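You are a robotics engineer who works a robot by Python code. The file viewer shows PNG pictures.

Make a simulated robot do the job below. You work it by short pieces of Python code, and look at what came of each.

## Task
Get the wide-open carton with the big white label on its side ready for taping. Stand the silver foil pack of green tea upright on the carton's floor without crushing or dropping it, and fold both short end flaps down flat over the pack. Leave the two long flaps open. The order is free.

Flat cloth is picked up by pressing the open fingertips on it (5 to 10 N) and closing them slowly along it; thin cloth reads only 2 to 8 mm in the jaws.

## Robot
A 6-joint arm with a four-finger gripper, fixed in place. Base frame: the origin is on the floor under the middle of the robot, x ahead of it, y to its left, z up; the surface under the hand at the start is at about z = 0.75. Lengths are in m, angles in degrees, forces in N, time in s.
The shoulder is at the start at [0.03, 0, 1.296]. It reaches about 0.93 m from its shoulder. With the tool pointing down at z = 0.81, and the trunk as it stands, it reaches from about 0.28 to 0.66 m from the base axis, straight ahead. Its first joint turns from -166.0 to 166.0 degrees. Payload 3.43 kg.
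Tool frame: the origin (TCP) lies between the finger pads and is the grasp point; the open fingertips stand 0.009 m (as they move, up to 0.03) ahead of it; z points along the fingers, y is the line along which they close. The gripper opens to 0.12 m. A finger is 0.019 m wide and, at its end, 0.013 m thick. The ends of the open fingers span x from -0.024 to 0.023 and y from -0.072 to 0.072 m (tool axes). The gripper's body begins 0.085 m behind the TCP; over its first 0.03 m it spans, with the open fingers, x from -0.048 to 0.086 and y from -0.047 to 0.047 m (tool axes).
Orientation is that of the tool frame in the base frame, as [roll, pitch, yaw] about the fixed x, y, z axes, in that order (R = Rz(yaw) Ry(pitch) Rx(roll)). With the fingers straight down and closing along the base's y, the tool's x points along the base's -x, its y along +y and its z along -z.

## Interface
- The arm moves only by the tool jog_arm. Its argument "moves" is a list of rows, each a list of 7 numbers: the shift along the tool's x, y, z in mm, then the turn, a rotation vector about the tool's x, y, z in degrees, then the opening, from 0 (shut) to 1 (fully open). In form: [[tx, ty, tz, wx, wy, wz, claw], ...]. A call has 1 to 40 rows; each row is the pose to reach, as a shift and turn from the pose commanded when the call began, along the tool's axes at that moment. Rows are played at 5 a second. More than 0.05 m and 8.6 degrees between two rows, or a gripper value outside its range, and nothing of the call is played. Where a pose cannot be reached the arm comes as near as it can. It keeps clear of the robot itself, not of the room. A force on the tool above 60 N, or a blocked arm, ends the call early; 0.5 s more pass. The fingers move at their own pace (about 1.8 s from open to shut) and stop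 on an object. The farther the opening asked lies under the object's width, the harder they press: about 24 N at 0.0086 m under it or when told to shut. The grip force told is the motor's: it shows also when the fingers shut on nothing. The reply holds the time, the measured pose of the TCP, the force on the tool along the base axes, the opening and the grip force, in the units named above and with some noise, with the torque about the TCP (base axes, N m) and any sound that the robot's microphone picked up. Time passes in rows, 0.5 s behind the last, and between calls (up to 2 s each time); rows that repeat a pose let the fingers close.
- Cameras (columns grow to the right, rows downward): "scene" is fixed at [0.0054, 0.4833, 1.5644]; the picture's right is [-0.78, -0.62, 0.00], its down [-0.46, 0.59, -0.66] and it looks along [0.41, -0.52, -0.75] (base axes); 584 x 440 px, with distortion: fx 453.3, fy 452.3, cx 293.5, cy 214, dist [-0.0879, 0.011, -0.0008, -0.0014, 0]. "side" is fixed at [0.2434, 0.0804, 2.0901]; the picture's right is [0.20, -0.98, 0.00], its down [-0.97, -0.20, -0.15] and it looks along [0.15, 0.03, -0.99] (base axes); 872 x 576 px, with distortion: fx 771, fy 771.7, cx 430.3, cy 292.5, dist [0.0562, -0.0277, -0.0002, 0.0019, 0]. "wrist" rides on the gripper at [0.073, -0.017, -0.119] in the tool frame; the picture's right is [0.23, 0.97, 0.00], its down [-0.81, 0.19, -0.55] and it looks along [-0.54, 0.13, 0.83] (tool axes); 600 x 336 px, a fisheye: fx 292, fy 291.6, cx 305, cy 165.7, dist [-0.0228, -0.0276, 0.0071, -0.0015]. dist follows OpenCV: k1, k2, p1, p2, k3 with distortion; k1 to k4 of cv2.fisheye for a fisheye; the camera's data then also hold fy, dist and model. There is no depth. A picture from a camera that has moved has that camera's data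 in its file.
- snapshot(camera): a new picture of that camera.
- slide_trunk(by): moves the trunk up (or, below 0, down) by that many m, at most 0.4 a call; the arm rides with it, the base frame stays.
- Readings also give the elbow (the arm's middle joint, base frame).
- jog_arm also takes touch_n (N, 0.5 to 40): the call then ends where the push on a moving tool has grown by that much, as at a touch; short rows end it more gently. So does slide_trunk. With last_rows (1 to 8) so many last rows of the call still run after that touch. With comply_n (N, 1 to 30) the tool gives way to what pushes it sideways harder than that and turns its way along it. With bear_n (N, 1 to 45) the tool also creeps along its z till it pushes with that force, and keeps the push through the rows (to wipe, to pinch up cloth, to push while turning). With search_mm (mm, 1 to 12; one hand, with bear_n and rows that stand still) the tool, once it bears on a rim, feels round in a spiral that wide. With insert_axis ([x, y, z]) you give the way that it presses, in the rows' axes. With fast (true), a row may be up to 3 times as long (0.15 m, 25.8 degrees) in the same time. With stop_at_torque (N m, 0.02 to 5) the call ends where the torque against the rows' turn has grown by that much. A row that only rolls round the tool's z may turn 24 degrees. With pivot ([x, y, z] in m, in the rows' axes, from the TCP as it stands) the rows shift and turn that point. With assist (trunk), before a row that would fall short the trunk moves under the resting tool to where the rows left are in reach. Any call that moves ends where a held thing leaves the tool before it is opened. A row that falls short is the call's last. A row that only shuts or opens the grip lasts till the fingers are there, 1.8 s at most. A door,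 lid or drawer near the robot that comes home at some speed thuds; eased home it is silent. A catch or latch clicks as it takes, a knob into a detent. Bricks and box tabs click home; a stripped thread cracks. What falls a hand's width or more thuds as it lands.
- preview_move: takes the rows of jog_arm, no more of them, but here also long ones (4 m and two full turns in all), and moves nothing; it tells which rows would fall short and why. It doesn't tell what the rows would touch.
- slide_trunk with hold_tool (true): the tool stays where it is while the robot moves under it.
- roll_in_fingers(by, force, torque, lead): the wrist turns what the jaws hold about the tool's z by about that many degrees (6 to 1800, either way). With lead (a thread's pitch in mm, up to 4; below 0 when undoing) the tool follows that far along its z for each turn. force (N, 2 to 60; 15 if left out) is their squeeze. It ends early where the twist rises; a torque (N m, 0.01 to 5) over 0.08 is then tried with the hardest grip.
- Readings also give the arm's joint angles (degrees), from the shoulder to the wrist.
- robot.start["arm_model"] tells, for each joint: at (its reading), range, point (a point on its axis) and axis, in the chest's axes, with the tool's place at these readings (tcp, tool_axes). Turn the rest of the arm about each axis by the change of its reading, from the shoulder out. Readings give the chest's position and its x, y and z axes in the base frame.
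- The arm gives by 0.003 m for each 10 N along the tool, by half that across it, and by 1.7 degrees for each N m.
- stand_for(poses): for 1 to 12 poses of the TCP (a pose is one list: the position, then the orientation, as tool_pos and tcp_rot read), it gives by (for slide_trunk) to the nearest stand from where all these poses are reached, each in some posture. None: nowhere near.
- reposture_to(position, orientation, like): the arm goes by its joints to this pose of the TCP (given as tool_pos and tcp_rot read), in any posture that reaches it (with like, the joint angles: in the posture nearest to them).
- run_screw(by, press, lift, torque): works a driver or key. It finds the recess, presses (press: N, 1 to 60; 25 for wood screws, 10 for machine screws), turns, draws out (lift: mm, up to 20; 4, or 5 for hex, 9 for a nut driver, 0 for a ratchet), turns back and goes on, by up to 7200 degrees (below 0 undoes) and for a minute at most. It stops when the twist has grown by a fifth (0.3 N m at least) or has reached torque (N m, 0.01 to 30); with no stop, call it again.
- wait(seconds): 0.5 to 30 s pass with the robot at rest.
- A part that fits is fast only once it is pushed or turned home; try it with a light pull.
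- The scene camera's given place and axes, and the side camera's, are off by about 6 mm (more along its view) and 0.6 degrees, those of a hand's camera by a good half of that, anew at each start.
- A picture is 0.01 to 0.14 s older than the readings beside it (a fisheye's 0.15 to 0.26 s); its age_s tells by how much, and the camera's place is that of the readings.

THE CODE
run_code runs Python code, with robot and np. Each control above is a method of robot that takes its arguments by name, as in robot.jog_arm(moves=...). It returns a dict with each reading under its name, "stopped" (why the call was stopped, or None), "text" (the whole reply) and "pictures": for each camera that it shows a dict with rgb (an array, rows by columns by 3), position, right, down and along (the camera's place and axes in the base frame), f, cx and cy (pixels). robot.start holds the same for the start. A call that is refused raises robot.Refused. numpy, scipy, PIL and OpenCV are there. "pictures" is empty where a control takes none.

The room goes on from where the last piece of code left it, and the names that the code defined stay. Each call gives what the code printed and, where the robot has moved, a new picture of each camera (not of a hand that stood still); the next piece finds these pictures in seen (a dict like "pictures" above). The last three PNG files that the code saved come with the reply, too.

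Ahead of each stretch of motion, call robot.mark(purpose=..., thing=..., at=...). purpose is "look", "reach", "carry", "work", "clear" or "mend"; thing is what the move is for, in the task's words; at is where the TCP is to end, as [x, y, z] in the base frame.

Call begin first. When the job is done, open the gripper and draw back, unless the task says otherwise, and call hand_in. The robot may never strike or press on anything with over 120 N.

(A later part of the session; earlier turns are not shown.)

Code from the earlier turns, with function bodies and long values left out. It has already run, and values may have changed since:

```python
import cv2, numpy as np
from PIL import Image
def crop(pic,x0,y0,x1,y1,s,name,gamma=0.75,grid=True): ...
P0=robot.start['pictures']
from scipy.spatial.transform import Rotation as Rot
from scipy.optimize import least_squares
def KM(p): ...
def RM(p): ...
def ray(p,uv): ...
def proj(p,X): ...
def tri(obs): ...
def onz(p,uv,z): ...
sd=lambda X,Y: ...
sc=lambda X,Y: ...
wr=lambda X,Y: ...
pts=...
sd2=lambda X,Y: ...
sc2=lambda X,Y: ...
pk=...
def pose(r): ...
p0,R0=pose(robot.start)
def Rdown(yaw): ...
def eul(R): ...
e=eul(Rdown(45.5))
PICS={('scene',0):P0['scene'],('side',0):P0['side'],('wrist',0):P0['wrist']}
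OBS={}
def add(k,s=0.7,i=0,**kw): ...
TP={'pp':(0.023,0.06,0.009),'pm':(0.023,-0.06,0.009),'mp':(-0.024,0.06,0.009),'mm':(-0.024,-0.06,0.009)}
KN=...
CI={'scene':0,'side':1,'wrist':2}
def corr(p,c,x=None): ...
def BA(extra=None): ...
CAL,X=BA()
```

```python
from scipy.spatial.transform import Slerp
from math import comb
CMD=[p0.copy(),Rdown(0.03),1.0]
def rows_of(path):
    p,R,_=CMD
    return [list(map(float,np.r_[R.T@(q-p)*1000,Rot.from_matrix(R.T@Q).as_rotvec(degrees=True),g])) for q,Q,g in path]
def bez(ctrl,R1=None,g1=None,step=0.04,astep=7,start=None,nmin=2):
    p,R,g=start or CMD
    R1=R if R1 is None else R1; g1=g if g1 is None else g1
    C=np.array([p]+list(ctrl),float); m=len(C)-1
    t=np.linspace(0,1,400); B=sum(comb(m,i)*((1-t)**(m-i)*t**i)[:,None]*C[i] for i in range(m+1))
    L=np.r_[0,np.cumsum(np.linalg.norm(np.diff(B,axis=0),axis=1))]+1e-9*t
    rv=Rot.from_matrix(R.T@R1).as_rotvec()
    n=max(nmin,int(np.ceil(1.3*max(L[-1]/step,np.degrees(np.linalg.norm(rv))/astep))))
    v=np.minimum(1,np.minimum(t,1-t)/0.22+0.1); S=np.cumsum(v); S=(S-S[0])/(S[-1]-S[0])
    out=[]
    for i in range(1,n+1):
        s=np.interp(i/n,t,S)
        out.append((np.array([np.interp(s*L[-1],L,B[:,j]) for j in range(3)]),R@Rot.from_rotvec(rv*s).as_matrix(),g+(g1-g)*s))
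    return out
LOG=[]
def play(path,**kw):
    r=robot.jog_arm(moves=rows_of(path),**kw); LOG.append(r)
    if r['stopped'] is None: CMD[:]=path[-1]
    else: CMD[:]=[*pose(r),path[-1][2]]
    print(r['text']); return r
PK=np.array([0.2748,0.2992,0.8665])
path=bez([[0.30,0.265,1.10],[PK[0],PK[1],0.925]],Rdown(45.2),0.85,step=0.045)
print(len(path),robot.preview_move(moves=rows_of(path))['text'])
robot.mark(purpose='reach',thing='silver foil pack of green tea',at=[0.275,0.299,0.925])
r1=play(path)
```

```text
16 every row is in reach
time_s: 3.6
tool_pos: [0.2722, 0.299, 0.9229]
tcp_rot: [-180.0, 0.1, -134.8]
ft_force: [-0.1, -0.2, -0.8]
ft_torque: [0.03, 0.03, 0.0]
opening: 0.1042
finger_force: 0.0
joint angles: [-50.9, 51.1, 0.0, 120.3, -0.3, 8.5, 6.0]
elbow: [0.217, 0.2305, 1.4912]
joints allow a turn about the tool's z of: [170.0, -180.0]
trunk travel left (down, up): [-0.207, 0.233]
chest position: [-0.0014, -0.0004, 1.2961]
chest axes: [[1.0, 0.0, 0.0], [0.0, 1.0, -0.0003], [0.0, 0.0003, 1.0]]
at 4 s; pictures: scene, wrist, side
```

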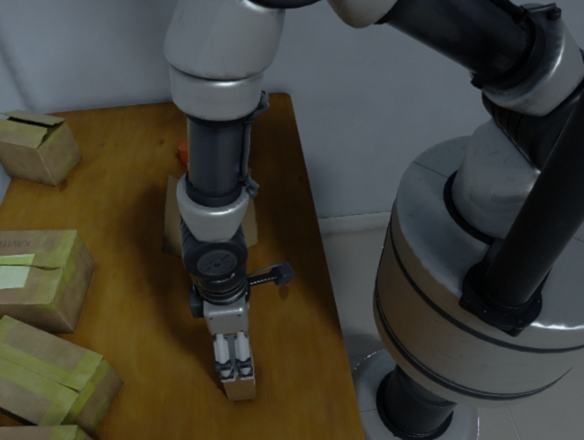

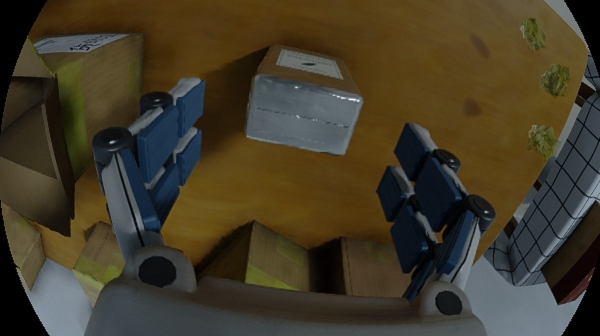

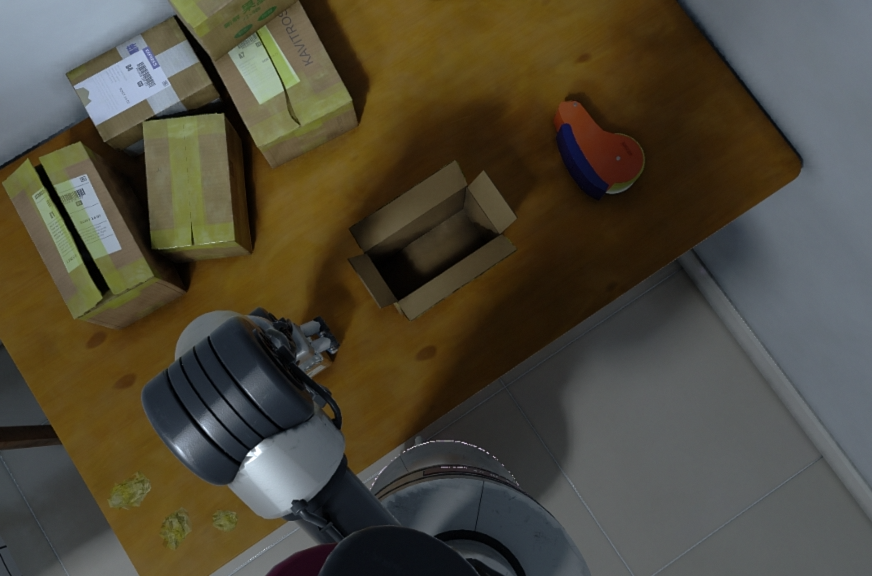

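```python
s=robot.snapshot(camera='wrist'); print(s.keys(), s['text'])
w1=s['pictures']['wrist']; print(w1['position'],seen['wrist']['position'],r1['pictures']['wrist']['position'] if r1['pictures'] else None)
def over(pic,cam,Xs,x0,y0,x1,y1,s,name):
    crop(pic,x0,y0,x1,y1,s,name); im=np.array(Image.open(name))
    for u in proj(corr(pic,cam),np.array(Xs)):
        cv2.drawMarker(im,(int((u[0]+.5-x0)*s),int((u[1]+.5-y0)*s)),(255,0,0),0,9,1)
    Image.fromarray(im).save(name)
over(w1,'wrist',[X[k] for k in pk],230,30,380,170,7,'a.png')
over(w1,'wrist',[X[k] for k in pts],0,20,200,260,4,'b.png')
crop(seen['scene'],170,240,310,410,6,'c.png')
```

```text
dict_keys(['stopped', 'text', 'taken', 'pictures']) taken
[0.2333 0.2346 1.041 ] [0.2333 0.2346 1.041 ] None
at 4 s; pictures: a.png, b.png, c.png
```

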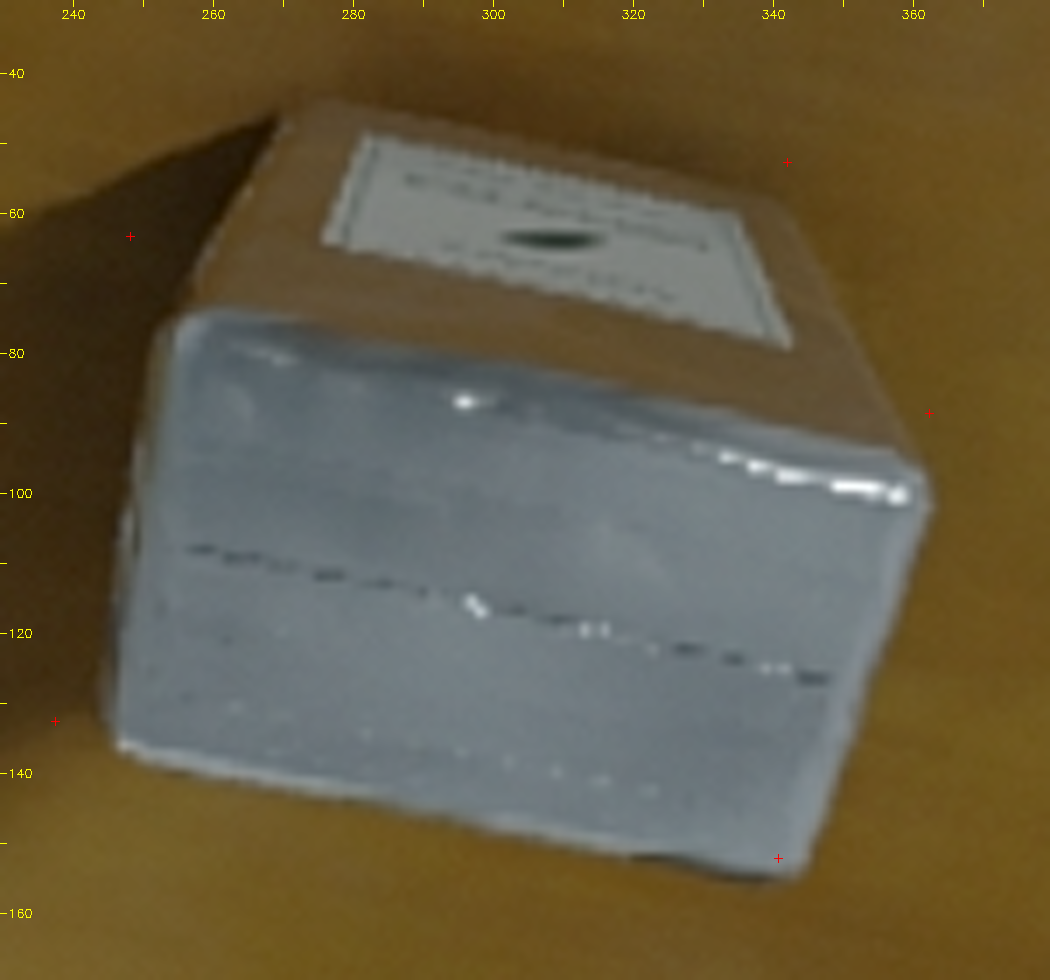

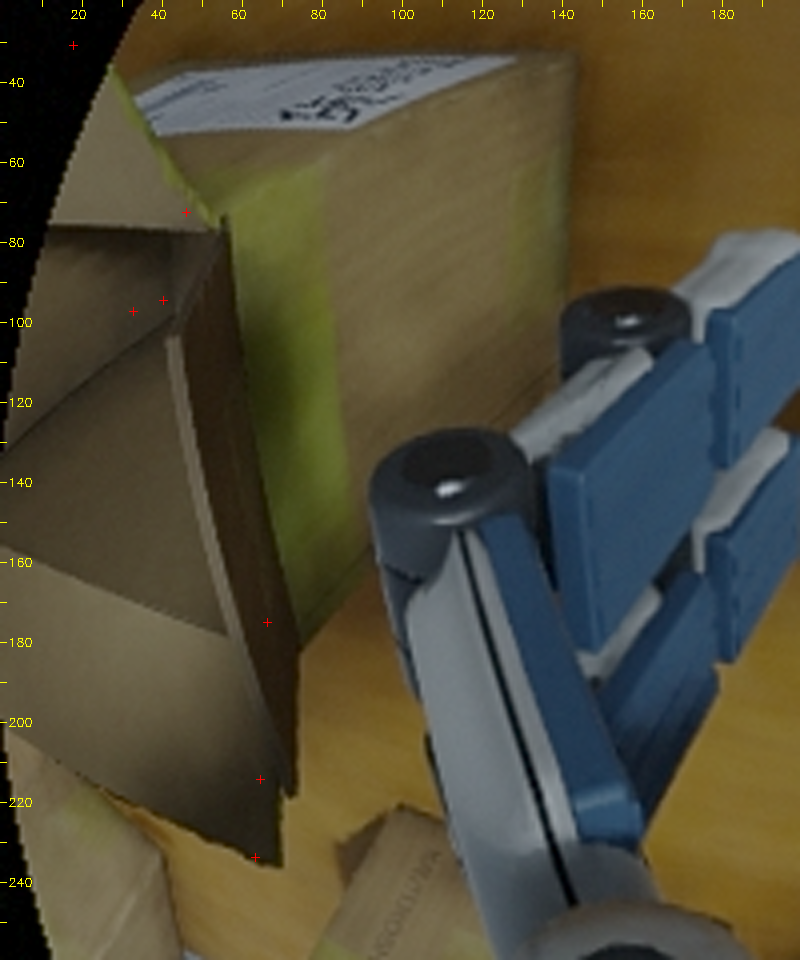

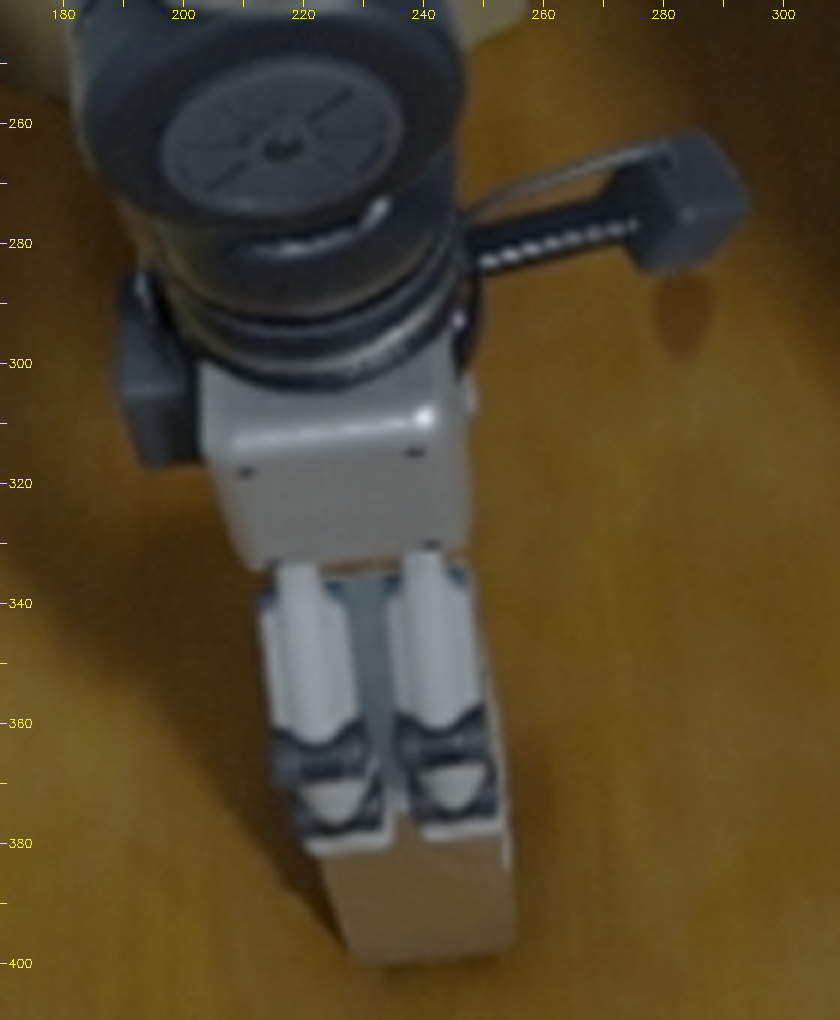

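```python
PICS[('wrist',1)]=w1
wa=lambda X,Y:(230+X/7-.5,30+Y/7-.5); wb=lambda X,Y:(X/4-.5,20+Y/4-.5)
add('pNR',i=1,s=1.5,wrist=wa(163,308)); add('pNL',i=1,s=1.5,wrist=wa(940,465)); add('pFR',i=1,s=1.5,wrist=wa(102,750)); add('pFL',i=1,s=1.5,wrist=wa(803,888)); add('pNLb',i=1,s=1.5,wrist=wa(785,200))
add('sLN',i=1,s=.8,wrist=wb(174,336)); add('sLF',i=1,s=.8,wrist=wb(291,798)); add('lFL',i=1,s=.8,wrist=wb(281,866)); add('lNL',i=1,s=1,wrist=wb(213,231))
add('botNL',i=1,s=1,wrist=wb(580,50)); add('botNL',s=1,scene=sc(634,932)); add('botNL',s=1.5,side=sd(334,848))
add('knot3',i=1,s=1.2,wrist=(479,46)); add('knot3',s=1,side=(419/2-.5,878/2-.5))
add('knot4',i=1,s=1.2,wrist=(471.5,107)); add('knot4',s=1,side=(250/2-.5,762/2-.5))
CAL,X=BA()
for k in X: print(k,X[k],[np.round(proj(corr(PICS[c],c[0]),X[k])[0]-uv,1) for c,uv,s in OBS[k]])
p1,R1=pose(r1)
for k in ['pNR','pNL','pFR','pFL']:
    print(k,R1.T@(X[k]-p1),R1.T@(onz(corr(w1,'wrist'),OBS[k][-1][1],X[k][2])-p1))
print(R1.T@(w1['position']-p1),R0.T@(P0['wrist']['position']-p0))
```

```text
cost 198.78496106048138 224 126
[[-0.0035  0.0046 -0.015   0.0014 -0.0009 -0.0099]
 [-0.002   0.0012 -0.0064  0.0057 -0.0015 -0.0048]
 [ 0.0043  0.0013  0.0019  0.0083  0.0057 -0.0061]]
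[[ 0.023   0.0607  0.0091]
 [ 0.0234 -0.0605  0.009 ]
 [-0.0238  0.0607  0.0088]
 [-0.0239 -0.0605  0.009 ]]
rimFR [0.6005 0.0938 0.8929] [array([0. , 0.1]), array([-0.1,  0. ]), array([-0.,  0.])]
rimNR [0.5335 0.0269 0.8926] [array([-0. ,  0.3]), array([0., 0.]), array([-0. ,  0.3])]
rimFL [0.4614 0.2305 0.8914] [array([0. , 0.1]), array([-0. ,  0.1])]
rimNL [0.3949 0.1649 0.895 ] [array([0., 0.]), array([0., 0.])]
sRF [0.6193 0.0729 0.9315] [array([-0.1,  0.3]), array([0.2, 0.1]), array([-0.1,  0.4])]
sRN [0.5529 0.0074 0.9337] [array([0.2, 0.1]), array([-0.2,  0. ]), array([ 0., -0.])]
sLF [0.4397 0.2505 0.9325] [array([-0.,  0.]), array([ 0.1, -0.1]), array([0.3, 0.4]), array([ 0.1, -0.4])]
sLN [0.3741 0.1858 0.9321] [array([-0. ,  0.1]), array([-0. ,  0.7]), array([-0.2, -0. ]), array([-0.4,  0.1])]
lFR [0.6294 0.1193 0.9251] [array([0., 0.]), array([-0.1, -0. ])]
lFL [0.4879 0.2605 0.9239] [array([-0. , -0.2]), array([ 0.2, -0.2]), array([-0.2, -0.3]), array([0.3, 0.3])]
lNR [ 0.5069 -0.0016  0.9266] [array([0.1, 0.2]), array([-0.4, -0. ])]
lNL [0.3685 0.1394 0.8964] [array([-0.1, -0.3]), array([-0.8,  9.4]), array([ -1.9, -47.4])]
floorFR [0.6009 0.0938 0.7519] [array([-0.1, -0.1]), array([0.2, 0. ])]
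pFR [0.3188 0.2976 0.8622] [array([ 0. , -0.1]), array([0.3, 0.2]), array([-0.5,  0.5])]
pNR [0.2842 0.263  0.8635] [array([-0.2, -0.4]), array([-0.1, -0.3]), array([ 0.8, -1.7])]
pFL [0.2669 0.3493 0.8616] [array([-0.2, -0. ]), array([0.2, 0. ]), array([-0.5,  0.1])]
pNL [0.2327 0.3152 0.8601] [array([ 0.1, -0. ]), array([-0.2, -0. ]), array([ 0.5, -0.4])]
pNLb [0.2329 0.315  0.7476] [array([ 0.1, -0.4]), array([ 0., -0.]), array([ 2. , -0.6])]
screw [ 0.8081 -0.0628  0.8051] [array([ 0.3, -0.3]), array([ 0.6, -0.1]), array([0.4, 0.1])]
screw2 [ 0.728  -0.1532  0.8029] [array([0. , 0.1]), array([0.1, 0. ])]
knot1 [ 0.9245 -0.0685  0.7464] [array([ 0.2, -0.2]), array([ 0.7, -0.2]), array([ 0.3, -0.3])]
knot2 [0.3353 0.1078 0.7463] [array([-0.1,  0.2]), array([-0.1, -0.3])]
kavR [0.716  0.312  0.8661] [array([-0.2, -0.2]), array([0.3, 0. ])]
kavL [0.606  0.4464 0.8647] [array([0.5, 0.4]), array([-1.2, -0.1]), array([ 0. , -0.3])]
kavLb [0.6085 0.4458 0.747 ] [array([-0.4, -0.4]), array([ 0.3, -0.1]), array([-0.2, -0.4])]
kavRb [0.7179 0.3115 0.7468] [array([-0.1, -0.1]), array([0.1, 0. ])]
b2b [0.4472 0.4467 0.747 ] [array([ 0.1, -0.1]), array([-0. ,  0.2])]
smb [1.0114 0.2272 0.7471] [array([-0.1,  0.2]), array([-0.2, -0.1])]
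smb2 [1.0554 0.1142 0.7466] [array([-0. , -0.3]), array([ 0.2, -0.1])]
botNL [0.3928 0.1641 0.7459] [array([-0.2, -0.1]), array([-0. ,  0.3]), array([-0.3, -0.2])]
knot3 [0.0875 0.4441 0.7122] [array([-0.8, 43.1]), array([ 0.7, 16.5])]
knot4 [ 0.1167  1.2407 -0.8715] [array([-79.8,   1.1]), array([-0. ,  0.6])]
pNR [ 0.0172 -0.0339  0.0594] [ 0.016  -0.0342  0.0594]
pNL [0.0164 0.0394 0.0627] [0.016  0.0392 0.0627]
pFR [-0.0317 -0.0341  0.0607] [-0.0313 -0.0337  0.0607]
pFL [-0.0319  0.0392  0.0613] [-0.0317  0.0396  0.0613]
[ 0.0729 -0.0178 -0.1182] [ 0.0741 -0.0175 -0.1181]
at 4 s; pictures: none, as the robot has not moved
```

```python
OBS['lNL'].pop(); del OBS['knot4'],OBS['knot3']
add('knot3',i=1,s=1.2,wrist=(471.5,107)); add('knot3',s=1,side=(419/2-.5,878/2-.5))
add('screw2',side=(617.5,157.5))
CAL,X=BA()
for k in X: print(k,X[k],[np.round(proj(corr(PICS[c],c[0]),X[k])[0]-uv,1) for c,uv,s in OBS[k]])
for k in ['pNR','pNL','pFR','pFL']:
    print(k,R1.T@(X[k]-p1),R1.T@(onz(corr(w1,'wrist'),OBS[k][-1][1],X[k][2])-p1))
tips=[p1+R1@np.array([a,b,0.017]) for a in (0.023,-0.024) for b in (0.052,-0.052,0.064,-0.064)]
over(seen['scene'],'scene',tips,190,300,280,410,8,'a.png')
over(seen['side'],'side',tips,270,300,360,390,10,'b.png')
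over(w1,'wrist',tips,130,30,480,240,3,'c.png')
```

```text
cost 17.773592984117723 220 123
[[-0.0033  0.0041 -0.0152  0.0019 -0.0008 -0.0097]
 [-0.0019  0.0033 -0.0059  0.0042 -0.0012 -0.0053]
 [ 0.0038  0.0014  0.0023  0.0078  0.0035 -0.0059]]
[[ 0.023   0.0606  0.0091]
 [ 0.0233 -0.0605  0.009 ]
 [-0.0238  0.0606  0.0088]
 [-0.0239 -0.0604  0.009 ]]
rimFR [0.6002 0.0939 0.8933] [array([0. , 0.1]), array([-0.1,  0. ]), array([-0.,  0.])]
rimNR [0.5333 0.0271 0.8929] [array([0. , 0.2]), array([0., 0.]), array([0. , 0.2])]
rimFL [0.4611 0.2306 0.8918] [array([0. , 0.1]), array([-0. ,  0.1])]
rimNL [0.3947 0.165  0.8952] [array([0., 0.]), array([0., 0.])]
sRF [0.6189 0.073  0.9318] [array([-0.1,  0.3]), array([0.2, 0.1]), array([-0.1,  0.4])]
sRN [0.5527 0.0075 0.9339] [array([ 0.2, -0. ]), array([-0.2,  0.1]), array([ 0.1, -0.1])]
sLF [0.4394 0.2507 0.9324] [array([-0.1,  0.1]), array([0.1, 0.1]), array([0.2, 0.4]), array([-0.1, -0.3])]
sLN [0.3738 0.1861 0.9321] [array([-0.2,  0.1]), array([-0.1,  0.9]), array([-0.2,  0.1]), array([-0.6, -0.1])]
lFR [0.6291 0.1194 0.9254] [array([0., 0.]), array([-0., -0.])]
lFL [0.4876 0.2608 0.9238] [array([-0.1, -0.2]), array([ 0.2, -0. ]), array([-0.4, -0.3]), array([0. , 0.5])]
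lNR [ 0.5064 -0.0013  0.927 ] [array([0.1, 0.2]), array([-0.4, -0. ])]
lNL [0.3648 0.138  0.9264] [array([-0. , -0.1]), array([0.1, 0. ])]
floorFR [0.6008 0.094  0.7521] [array([-0.1, -0.1]), array([0.2, 0. ])]
pFR [0.3187 0.2977 0.8625] [array([ 0., -0.]), array([0.2, 0.2]), array([-0.5,  0.6])]
pNR [0.2841 0.2631 0.864 ] [array([-0.2, -0.3]), array([-0.2, -0.3]), array([ 1. , -1.8])]
pFL [0.2668 0.3494 0.8617] [array([-0.1,  0. ]), array([0.1, 0. ]), array([-0.4,  0.2])]
pNL [0.2327 0.3153 0.8603] [array([ 0.2, -0. ]), array([-0.3, -0. ]), array([ 0.7, -0.4])]
pNLb [0.2329 0.3151 0.7478] [array([ 0.2, -0.3]), array([-0.1, -0. ]), array([ 1.9, -0.5])]
screw [ 0.8077 -0.0624  0.8054] [array([ 0.2, -0.2]), array([ 0.3, -0. ]), array([0.4, 0.1])]
screw2 [ 0.7267 -0.1518  0.8045] [array([ 0.2, -0. ]), array([ 0., -0.]), array([ 0.2, -0. ])]
knot1 [ 0.9242 -0.0682  0.7467] [array([ 0. , -0.1]), array([ 0.4, -0. ]), array([ 0.3, -0.3])]
knot2 [0.3352 0.108  0.7467] [array([-0.1,  0.2]), array([-0.2, -0.3])]
kavR [0.7159 0.3121 0.8661] [array([-0.2, -0.2]), array([0.3, 0. ])]
kavL [0.6055 0.4464 0.8653] [array([0.4, 0.6]), array([-1.2, -0.1]), array([-0.1, -0.2])]
kavLb [0.6082 0.446  0.7474] [array([-0.5, -0.2]), array([ 0.2, -0.1]), array([-0.5, -0.2])]
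kavRb [0.7178 0.3116 0.7471] [array([-0.1, -0. ]), array([ 0.1, -0.1])]
b2b [0.4472 0.4468 0.7473] [array([0.1, 0. ]), array([-0.1,  0.1])]
smb [1.0103 0.2278 0.7476] [array([-0.1,  0.3]), array([-0.3, -0.1])]
smb2 [1.0541 0.115  0.7471] [array([-0. , -0.2]), array([ 0.1, -0.1])]
botNL [0.3927 0.1645 0.7458] [array([-0.3, -0.2]), array([-0.1,  0.4]), array([-0.4, -0.2])]
knot3 [0.1173 0.4441 0.7423] [array([-0.2,  0.3]), array([0.1, 0.3])]
pNR [ 0.0172 -0.0337  0.0589] [ 0.0159 -0.0341  0.0589]
pNL [0.0164 0.0395 0.0626] [0.016  0.0391 0.0626]
pFR [-0.0317 -0.0339  0.0605] [-0.0312 -0.0336  0.0605]
pFL [-0.0319  0.0393  0.0612] [-0.0316  0.0396  0.0612]
at 4 s; pictures: a.png, b.png, c.png
```

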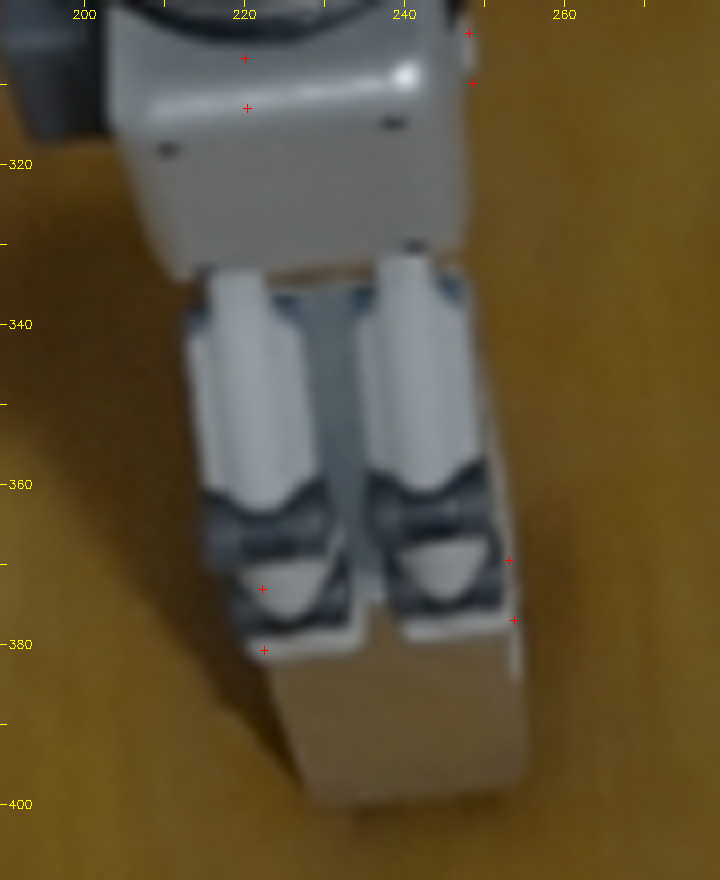

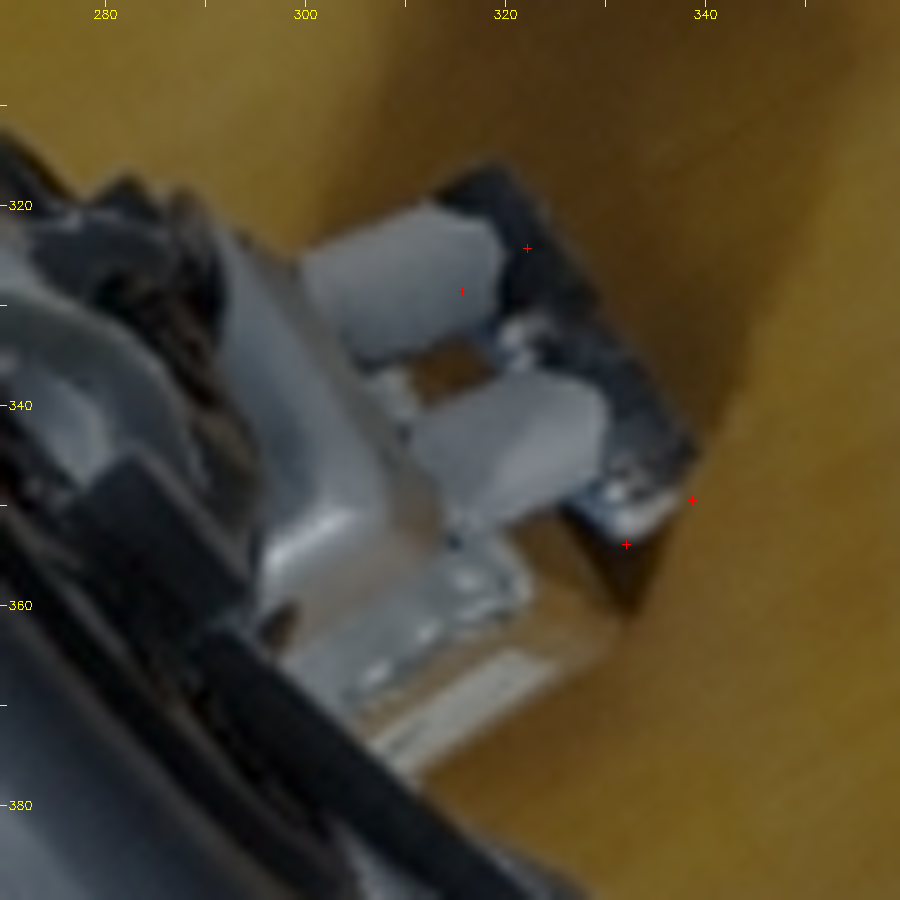

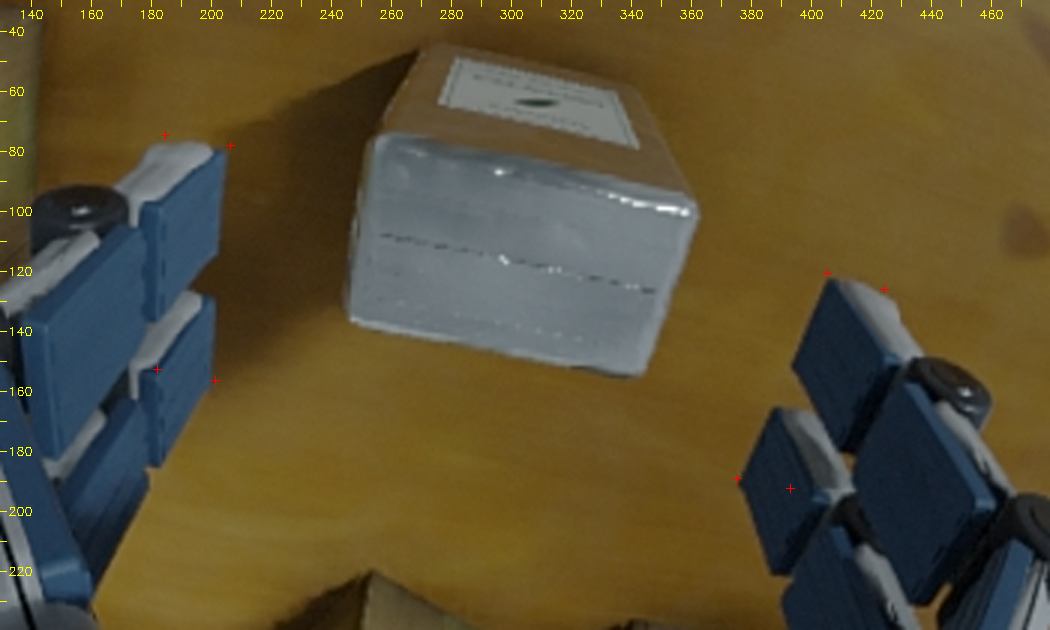

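```python
print(CMD[0]-p1)
CMD[0]=p1.copy()+np.array([0.0003,0,0])
G=p1+R1@np.array([-0.0065,0.0028,0]); G[2]=0.851
path=bez([[G[0],G[1],0.90],G],None,0.74,step=0.02)
path+=[(G,CMD[1],g) for g in (0.68,0.63,0.60,0.575,0.575,0.575)]
robot.mark(purpose='reach',thing='silver foil pack of green tea',at=list(map(float,G)))
r2=play(path)
```

```text
[0.0026 0.0002 0.0021]
time_s: 6.7
tool_pos: [0.2764, 0.3052, 0.8522]
tcp_rot: [179.9, -0.1, -134.8]
ft_force: [-0.4, -0.1, 0.6]
mean force: [-0.17, -0.04, 0.65]
ft_torque: [-0.01, 0.03, 0.03]
opening: 0.0728
finger_force: 9.4
joint angles: [-51.1, 63.0, 0.0, 112.9, -0.4, 4.2, 6.3]
elbow: [0.2384, 0.2578, 1.4219]
joints allow a turn about the tool's z of: [170.0, -180.0]
trunk travel left (down, up): [-0.207, 0.233]
chest position: [-0.0014, -0.0007, 1.2961]
chest axes: [[1.0, 0.0, 0.0], [0.0, 1.0, 0.0], [0.0, 0.0, 1.0]]
at 7 s; pictures: scene, wrist, side
```

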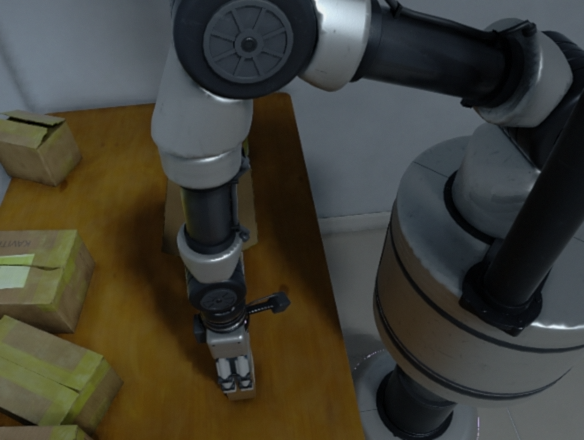

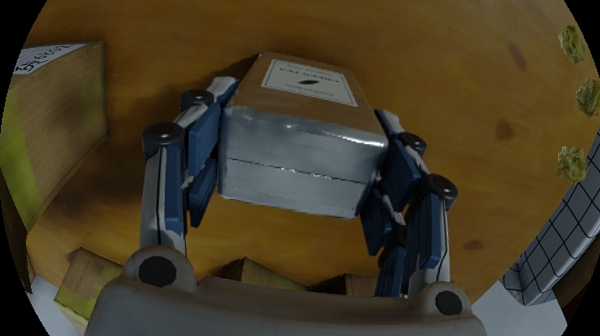

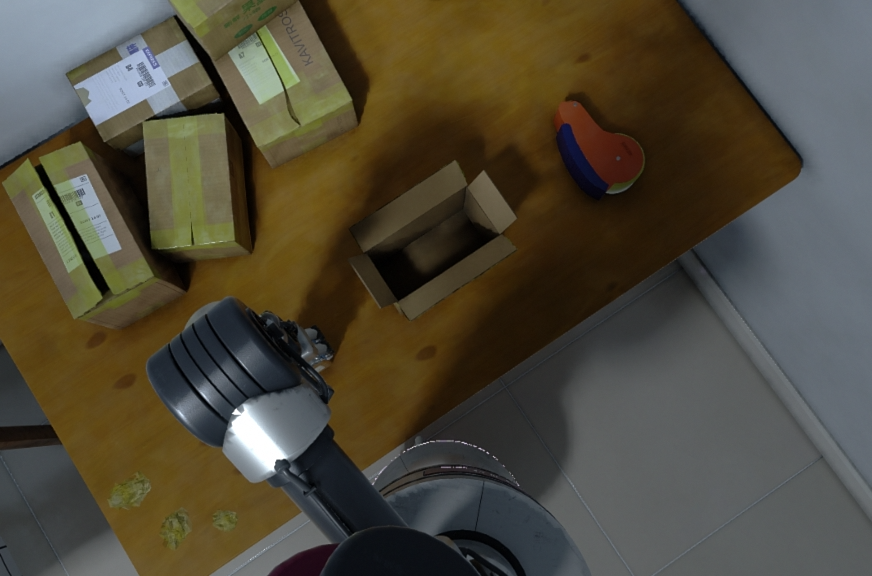

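```python
w2=seen['wrist']
CC=np.mean([X[k] for k in ['rimFR','rimNR','rimFL','rimNL']],axis=0); print(CC)
robot.mark(purpose='carry',thing='silver foil pack of green tea',at=[float(CC[0]),float(CC[1]),0.856])
r3=play(bez([G+[0,0,0.04]],step=0.015))
```

```text
[0.4973 0.1292 0.8933]
time_s: 7.9
tool_pos: [0.2763, 0.3052, 0.8919]
tcp_rot: [179.9, -0.1, -134.8]
ft_force: [0.0, -0.1, -2.7]
ft_torque: [0.0, -0.01, -0.01]
opening: 0.072
finger_force: 9.1
joint angles: [-51.1, 56.6, 0.0, 116.4, -0.2, 7.2, 6.1]
elbow: [0.2294, 0.2476, 1.4616]
joints allow a turn about the tool's z of: [170.0, -180.0]
trunk travel left (down, up): [-0.207, 0.233]
chest position: [-0.0013, -0.0006, 1.2961]
chest axes: [[1.0, 0.0, -0.0001], [0.0, 1.0, -0.0001], [0.0001, 0.0001, 1.0]]
at 8 s; pictures: scene, wrist, side
```

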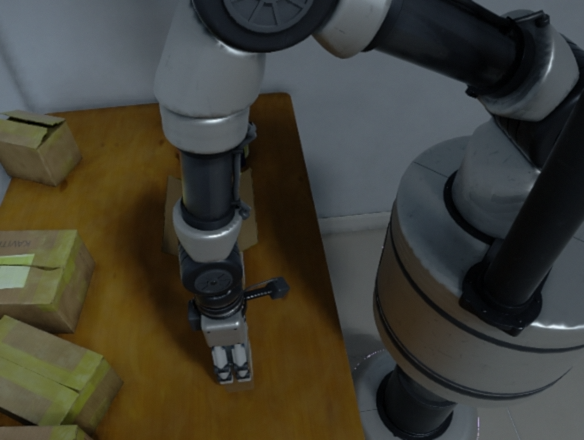

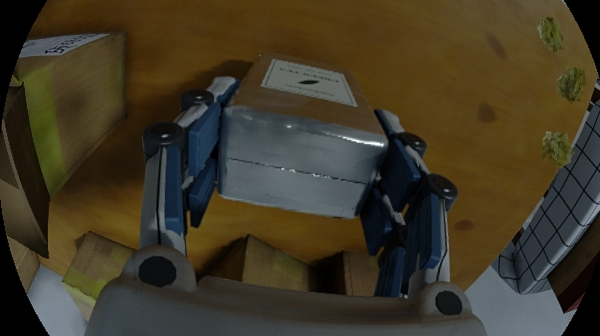

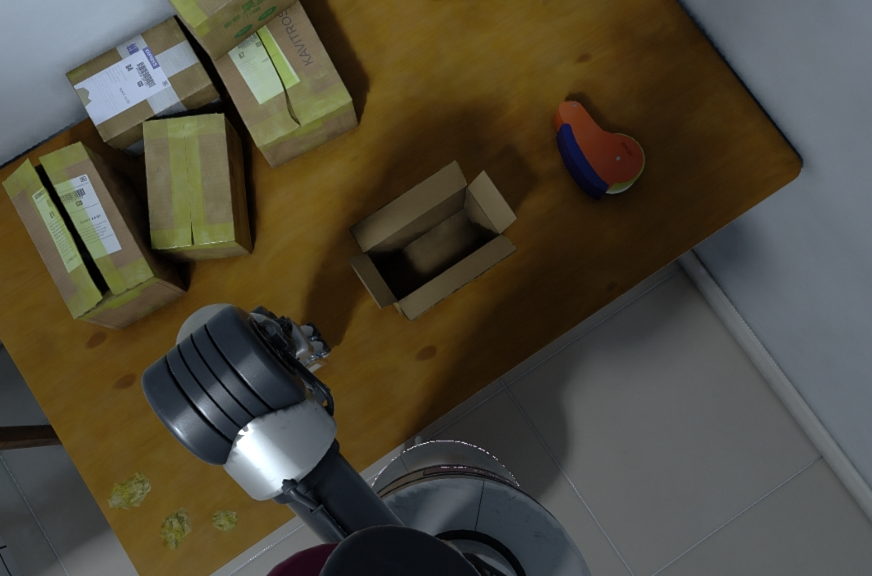

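```python
YAW=45.5
U=Rdown(YAW)[:,1]; V=Rdown(YAW)[:,0]  # U: towards left end, V: towards the near side
def loc(P): d=np.array(P)-CC; return np.array([d@U,d@V,P[2]])
def wld(u,v,z): q=CC+u*U+v*V; q[2]=z; return q
for k in pts: print(k,loc(X[k]))
path=bez([[G[0],G[1],1.10],[G[0]+0.03,G[1]-0.025,1.10],wld(0,0,1.13),wld(0,0,1.03)],Rdown(YAW),step=0.032)
print(np.array([loc(q) for q,_,_ in path]))
assert all(q[2]>1.06 for q,_,_ in path if 0.08<loc(q)[0]<0.175)
pv=robot.preview_move(moves=rows_of(path))['text']; print(pv)
if 'every row' in pv: r4=play(path)
```

```text
rimFR [-0.0981 -0.047   0.8933]
rimNR [-0.0972  0.0476  0.8929]
rimFL [ 0.0969 -0.047   0.8918]
rimNL [0.0984 0.0463 0.8952]
sRF [-0.1261 -0.0452  0.9318]
sRN [-0.1248  0.048   0.9339]
sLF [ 0.1265 -0.0461  0.9324]
sLN [0.128  0.0459 0.9321]
lFR [-0.1009 -0.0854  0.9254]
lFL [ 0.0992 -0.0871  0.9238]
lNR [-0.098   0.0867  0.927 ]
lNL [0.1007 0.0866 0.9264]
floorFR [-0.0984 -0.0475  0.7521]
[[0.2824 0.0301 0.8976]
 [0.2822 0.0301 0.9113]
 [0.2816 0.0301 0.932 ]
 [0.2798 0.0299 0.9595]
 [0.2757 0.0295 0.9887]
 [0.268  0.0288 1.0171]
 [0.2547 0.0274 1.0433]
 [0.2348 0.0254 1.0648]
 [0.2098 0.0227 1.08  ]
 [0.1821 0.0198 1.0894]
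 [0.1533 0.0167 1.0945]
 [0.1241 0.0136 1.0962]
 [0.0948 0.0104 1.0947]
 [0.066  0.0072 1.0898]
 [0.0382 0.0042 1.0804]
 [0.0156 0.0017 1.0656]
 [0.0039 0.0004 1.0491]
 [0.0004 0.     1.0363]
 [0.     0.     1.03  ]]
every row is in reach
time_s: 12.2
tool_pos: [0.4984, 0.1289, 1.0331]
tcp_rot: [179.9, -0.1, -134.8]
ft_force: [-0.5, -0.5, -2.8]
ft_torque: [0.02, 0.0, -0.05]
opening: 0.072
finger_force: 9.1
joint angles: [-15.4, 43.5, 0.0, 101.8, -0.2, 34.8, -29.6]
elbow: [0.2908, 0.071, 1.524]
joints allow a turn about the tool's z of: [200.0, -140.0]
trunk travel left (down, up): [-0.207, 0.233]
chest position: [-0.0012, -0.0007, 1.2961]
chest axes: [[1.0, 0.0, -0.0002], [0.0, 1.0, 0.0], [0.0002, 0.0, 1.0]]
at 12 s; pictures: scene, wrist, side
```

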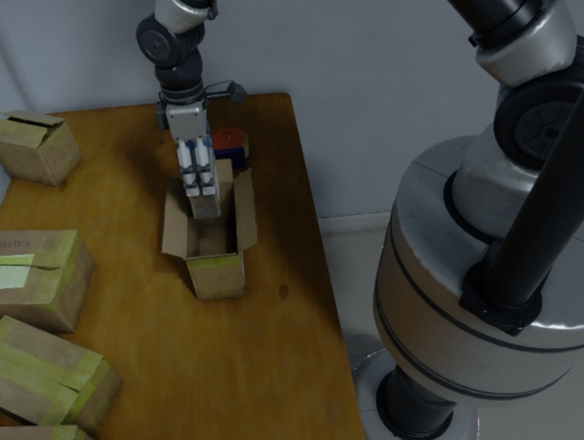

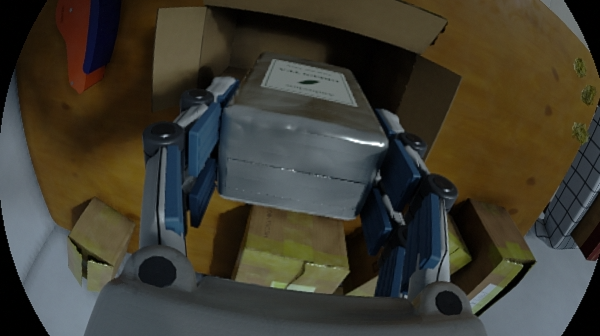

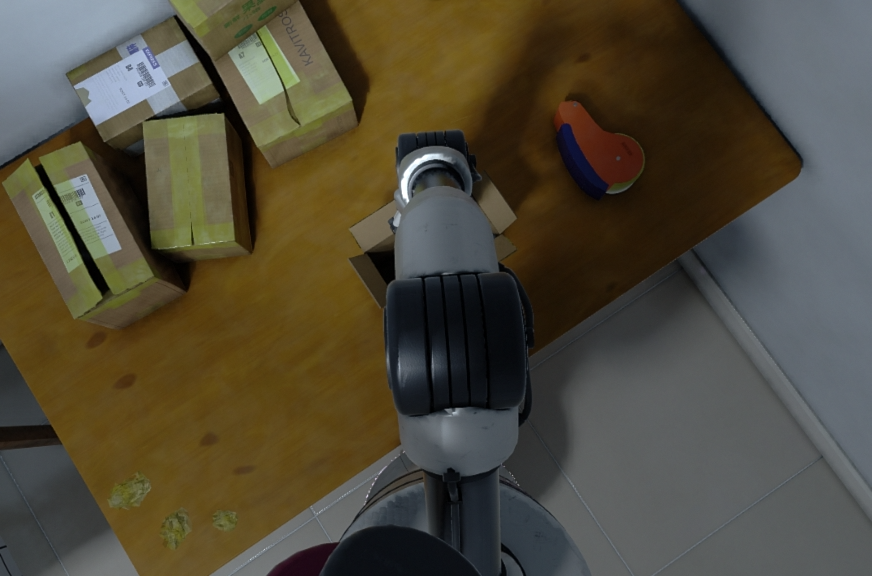

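```python
w4=seen['wrist']; p4,R4=pose(r4)
over(w4,'wrist',[X[k] for k in pts],130,0,490,240,3,'a.png')
bot=[p4+R4@np.array([a,b,0.105]) for a in (0.024,-0.024) for b in (0.036,-0.036)]
over(seen['scene'],'scene',bot+[X[k] for k in pts],140,70,280,310,4,'b.png')
path=bez([wld(0,0,0.868)],step=0.025)
print(robot.preview_move(moves=rows_of(path+[(wld(0,0,0.845),CMD[1],CMD[2])]))['text'])
```

```text
every row is in reach
at 12 s; pictures: scene, wrist, side, a.png, b.png
```

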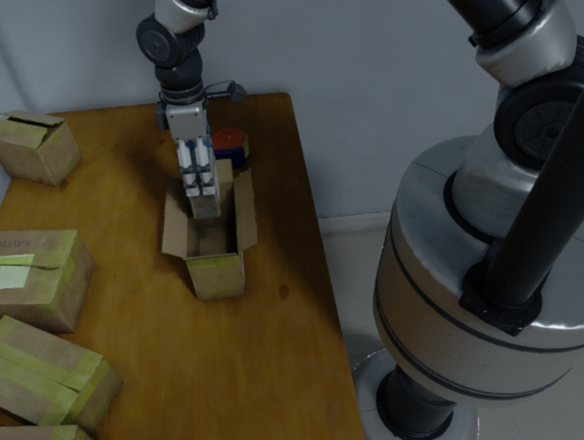

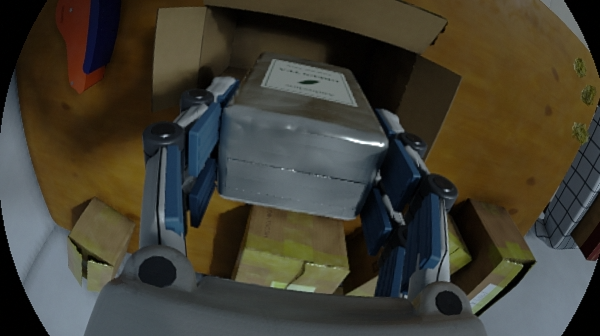

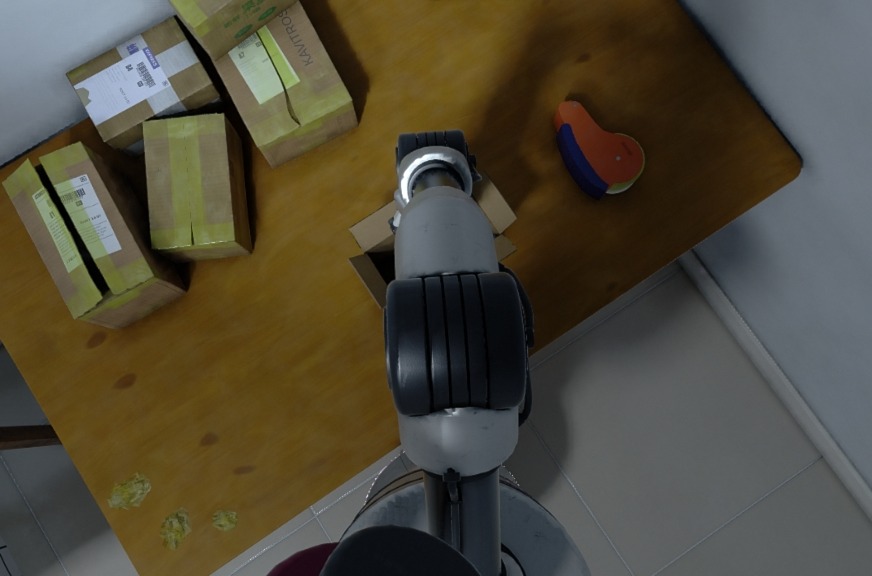

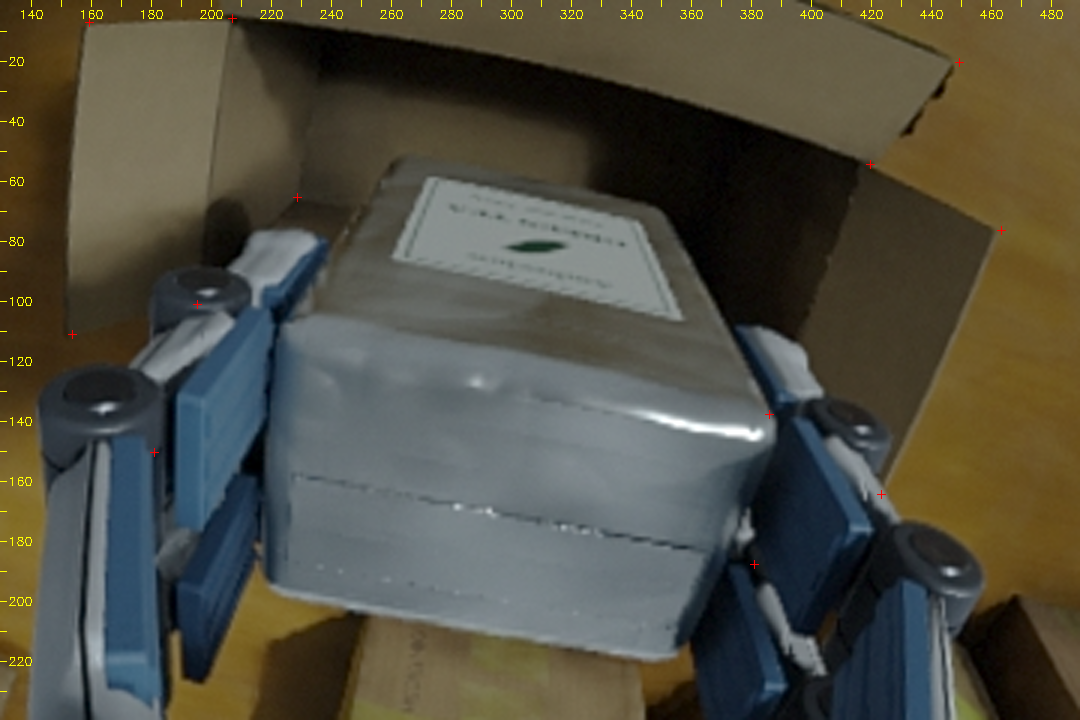

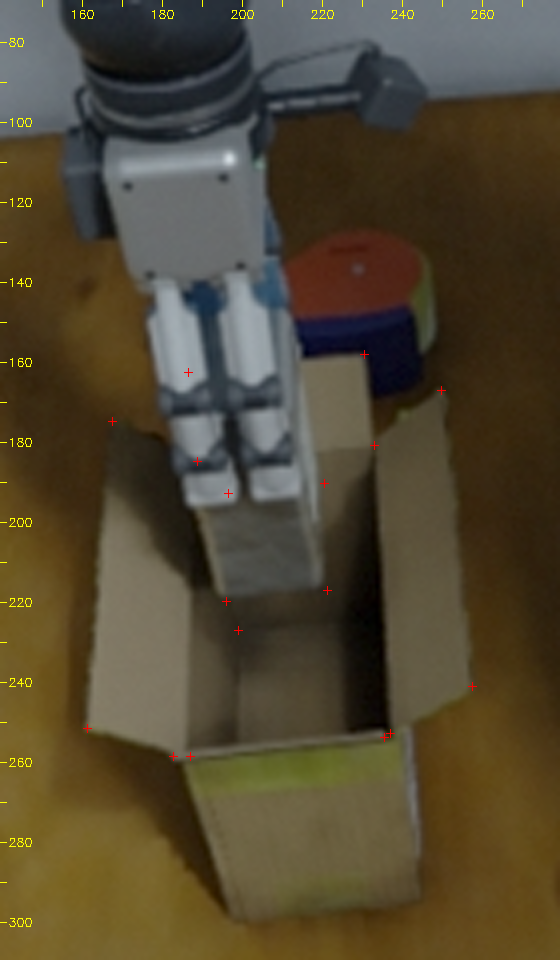

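```python
r5=play(bez([wld(0,0,0.868)],step=0.025))
if r5['stopped'] is None and r5['ft_force'][2]<-1.5:
    r6=play([(wld(0,0,z),CMD[1],CMD[2]) for z in np.arange(0.8665,0.846,-0.0015)],touch_n=2.0)
```

```text
time_s: 14.4
tool_pos: [0.4983, 0.1297, 0.8698]
tcp_rot: [179.9, -0.1, -134.8]
ft_force: [0.4, 0.0, -2.9]
ft_torque: [-0.01, -0.03, -0.03]
opening: 0.072
finger_force: 9.5
joint angles: [-15.4, 65.3, 0.0, 94.2, -0.2, 20.6, -29.5]
elbow: [0.3506, 0.0887, 1.4097]
joints allow a turn about the tool's z of: [200.0, -140.0]
trunk travel left (down, up): [-0.207, 0.233]
chest position: [-0.0012, -0.0006, 1.2961]
chest axes: [[1.0, 0.0, -0.0002], [0.0, 1.0, -0.0001], [0.0002, 0.0001, 1.0]]
time_s: 16.7
tool_pos: [0.4981, 0.1286, 0.8581]
tcp_rot: [179.9, -0.1, -134.8]
ft_force: [-0.3, -0.2, -3.1]
ft_torque: [0.0, 0.02, -0.01]
opening: 0.072
finger_force: 9.6
joint angles: [-15.4, 66.9, 0.0, 93.2, -0.3, 20.1, -29.5]
elbow: [0.3585, 0.0887, 1.4029]
joints allow a turn about the tool's z of: [200.0, -140.0]
trunk travel left (down, up): [-0.207, 0.233]
chest position: [-0.0012, -0.0007, 1.2961]
chest axes: [[1.0, 0.0, -0.0001], [0.0, 1.0, 0.0], [0.0001, 0.0, 1.0]]
stopped in row 9: the force on the tool changed by as much as was asked; the commanded pose now lies on the row's line, as far along as the tool got
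at 17 s; pictures: scene, wrist, side
```

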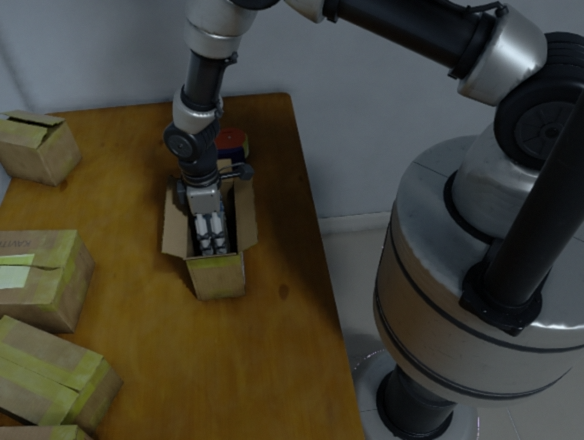

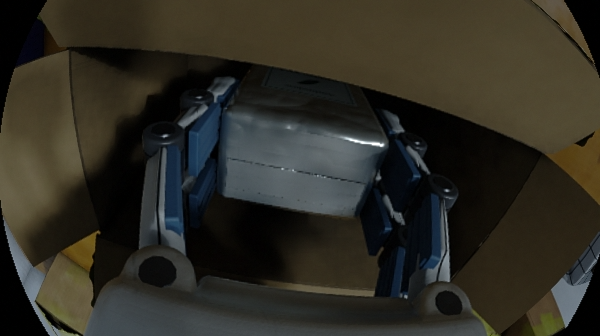

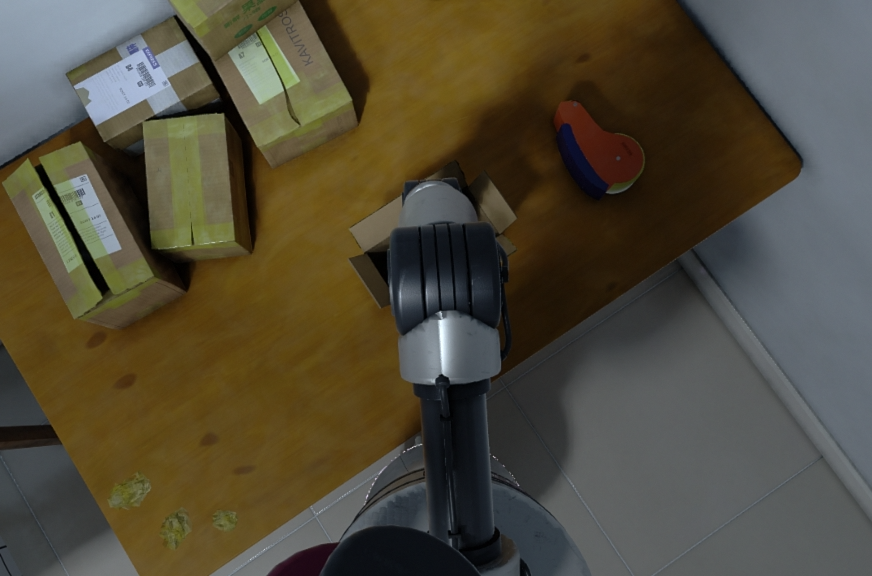

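```python
CMD[1]=Rdown(45.2)
q=CMD[0]+[0,0,-0.0011]
r7=play([(q,CMD[1],CMD[2])]*2)
if r7['mean force'][2]>-2.0:
    robot.mark(purpose='clear',thing='silver foil pack of green tea',at=list(map(float,wld(0,0,0.915))))
    path=[(q,CMD[1],0.75)]
    path+=bez([wld(0,0,0.88),wld(0,0,0.915)],Rdown(YAW),0.95,step=0.02,start=path[-1])
    r8=play(path)
```

```text
time_s: 17.2
tool_pos: [0.4982, 0.1286, 0.858]
tcp_rot: [179.9, -0.1, -134.8]
ft_force: [-1.0, -0.4, 0.0]
ft_torque: [0.01, 0.03, -0.02]
opening: 0.072
finger_force: 9.3
joint angles: [-15.4, 66.9, 0.0, 93.1, -0.3, 20.1, -29.5]
elbow: [0.3581, 0.0918, 1.3998]
joints allow a turn about the tool's z of: [200.0, -140.0]
trunk travel left (down, up): [-0.207, 0.233]
chest position: [-0.0014, -0.0007, 1.2962]
chest axes: [[1.0, 0.0, 0.0], [0.0, 1.0, 0.0], [0.0, 0.0, 1.0]]
Traceback (most recent call last):
  File "code15", line 5, in <module>
    if r7['mean force'][2]>-2.0:
       ~~^^^^^^^^^^^^^^
KeyError: 'mean force'
at 17 s; pictures: scene, wrist, side
```

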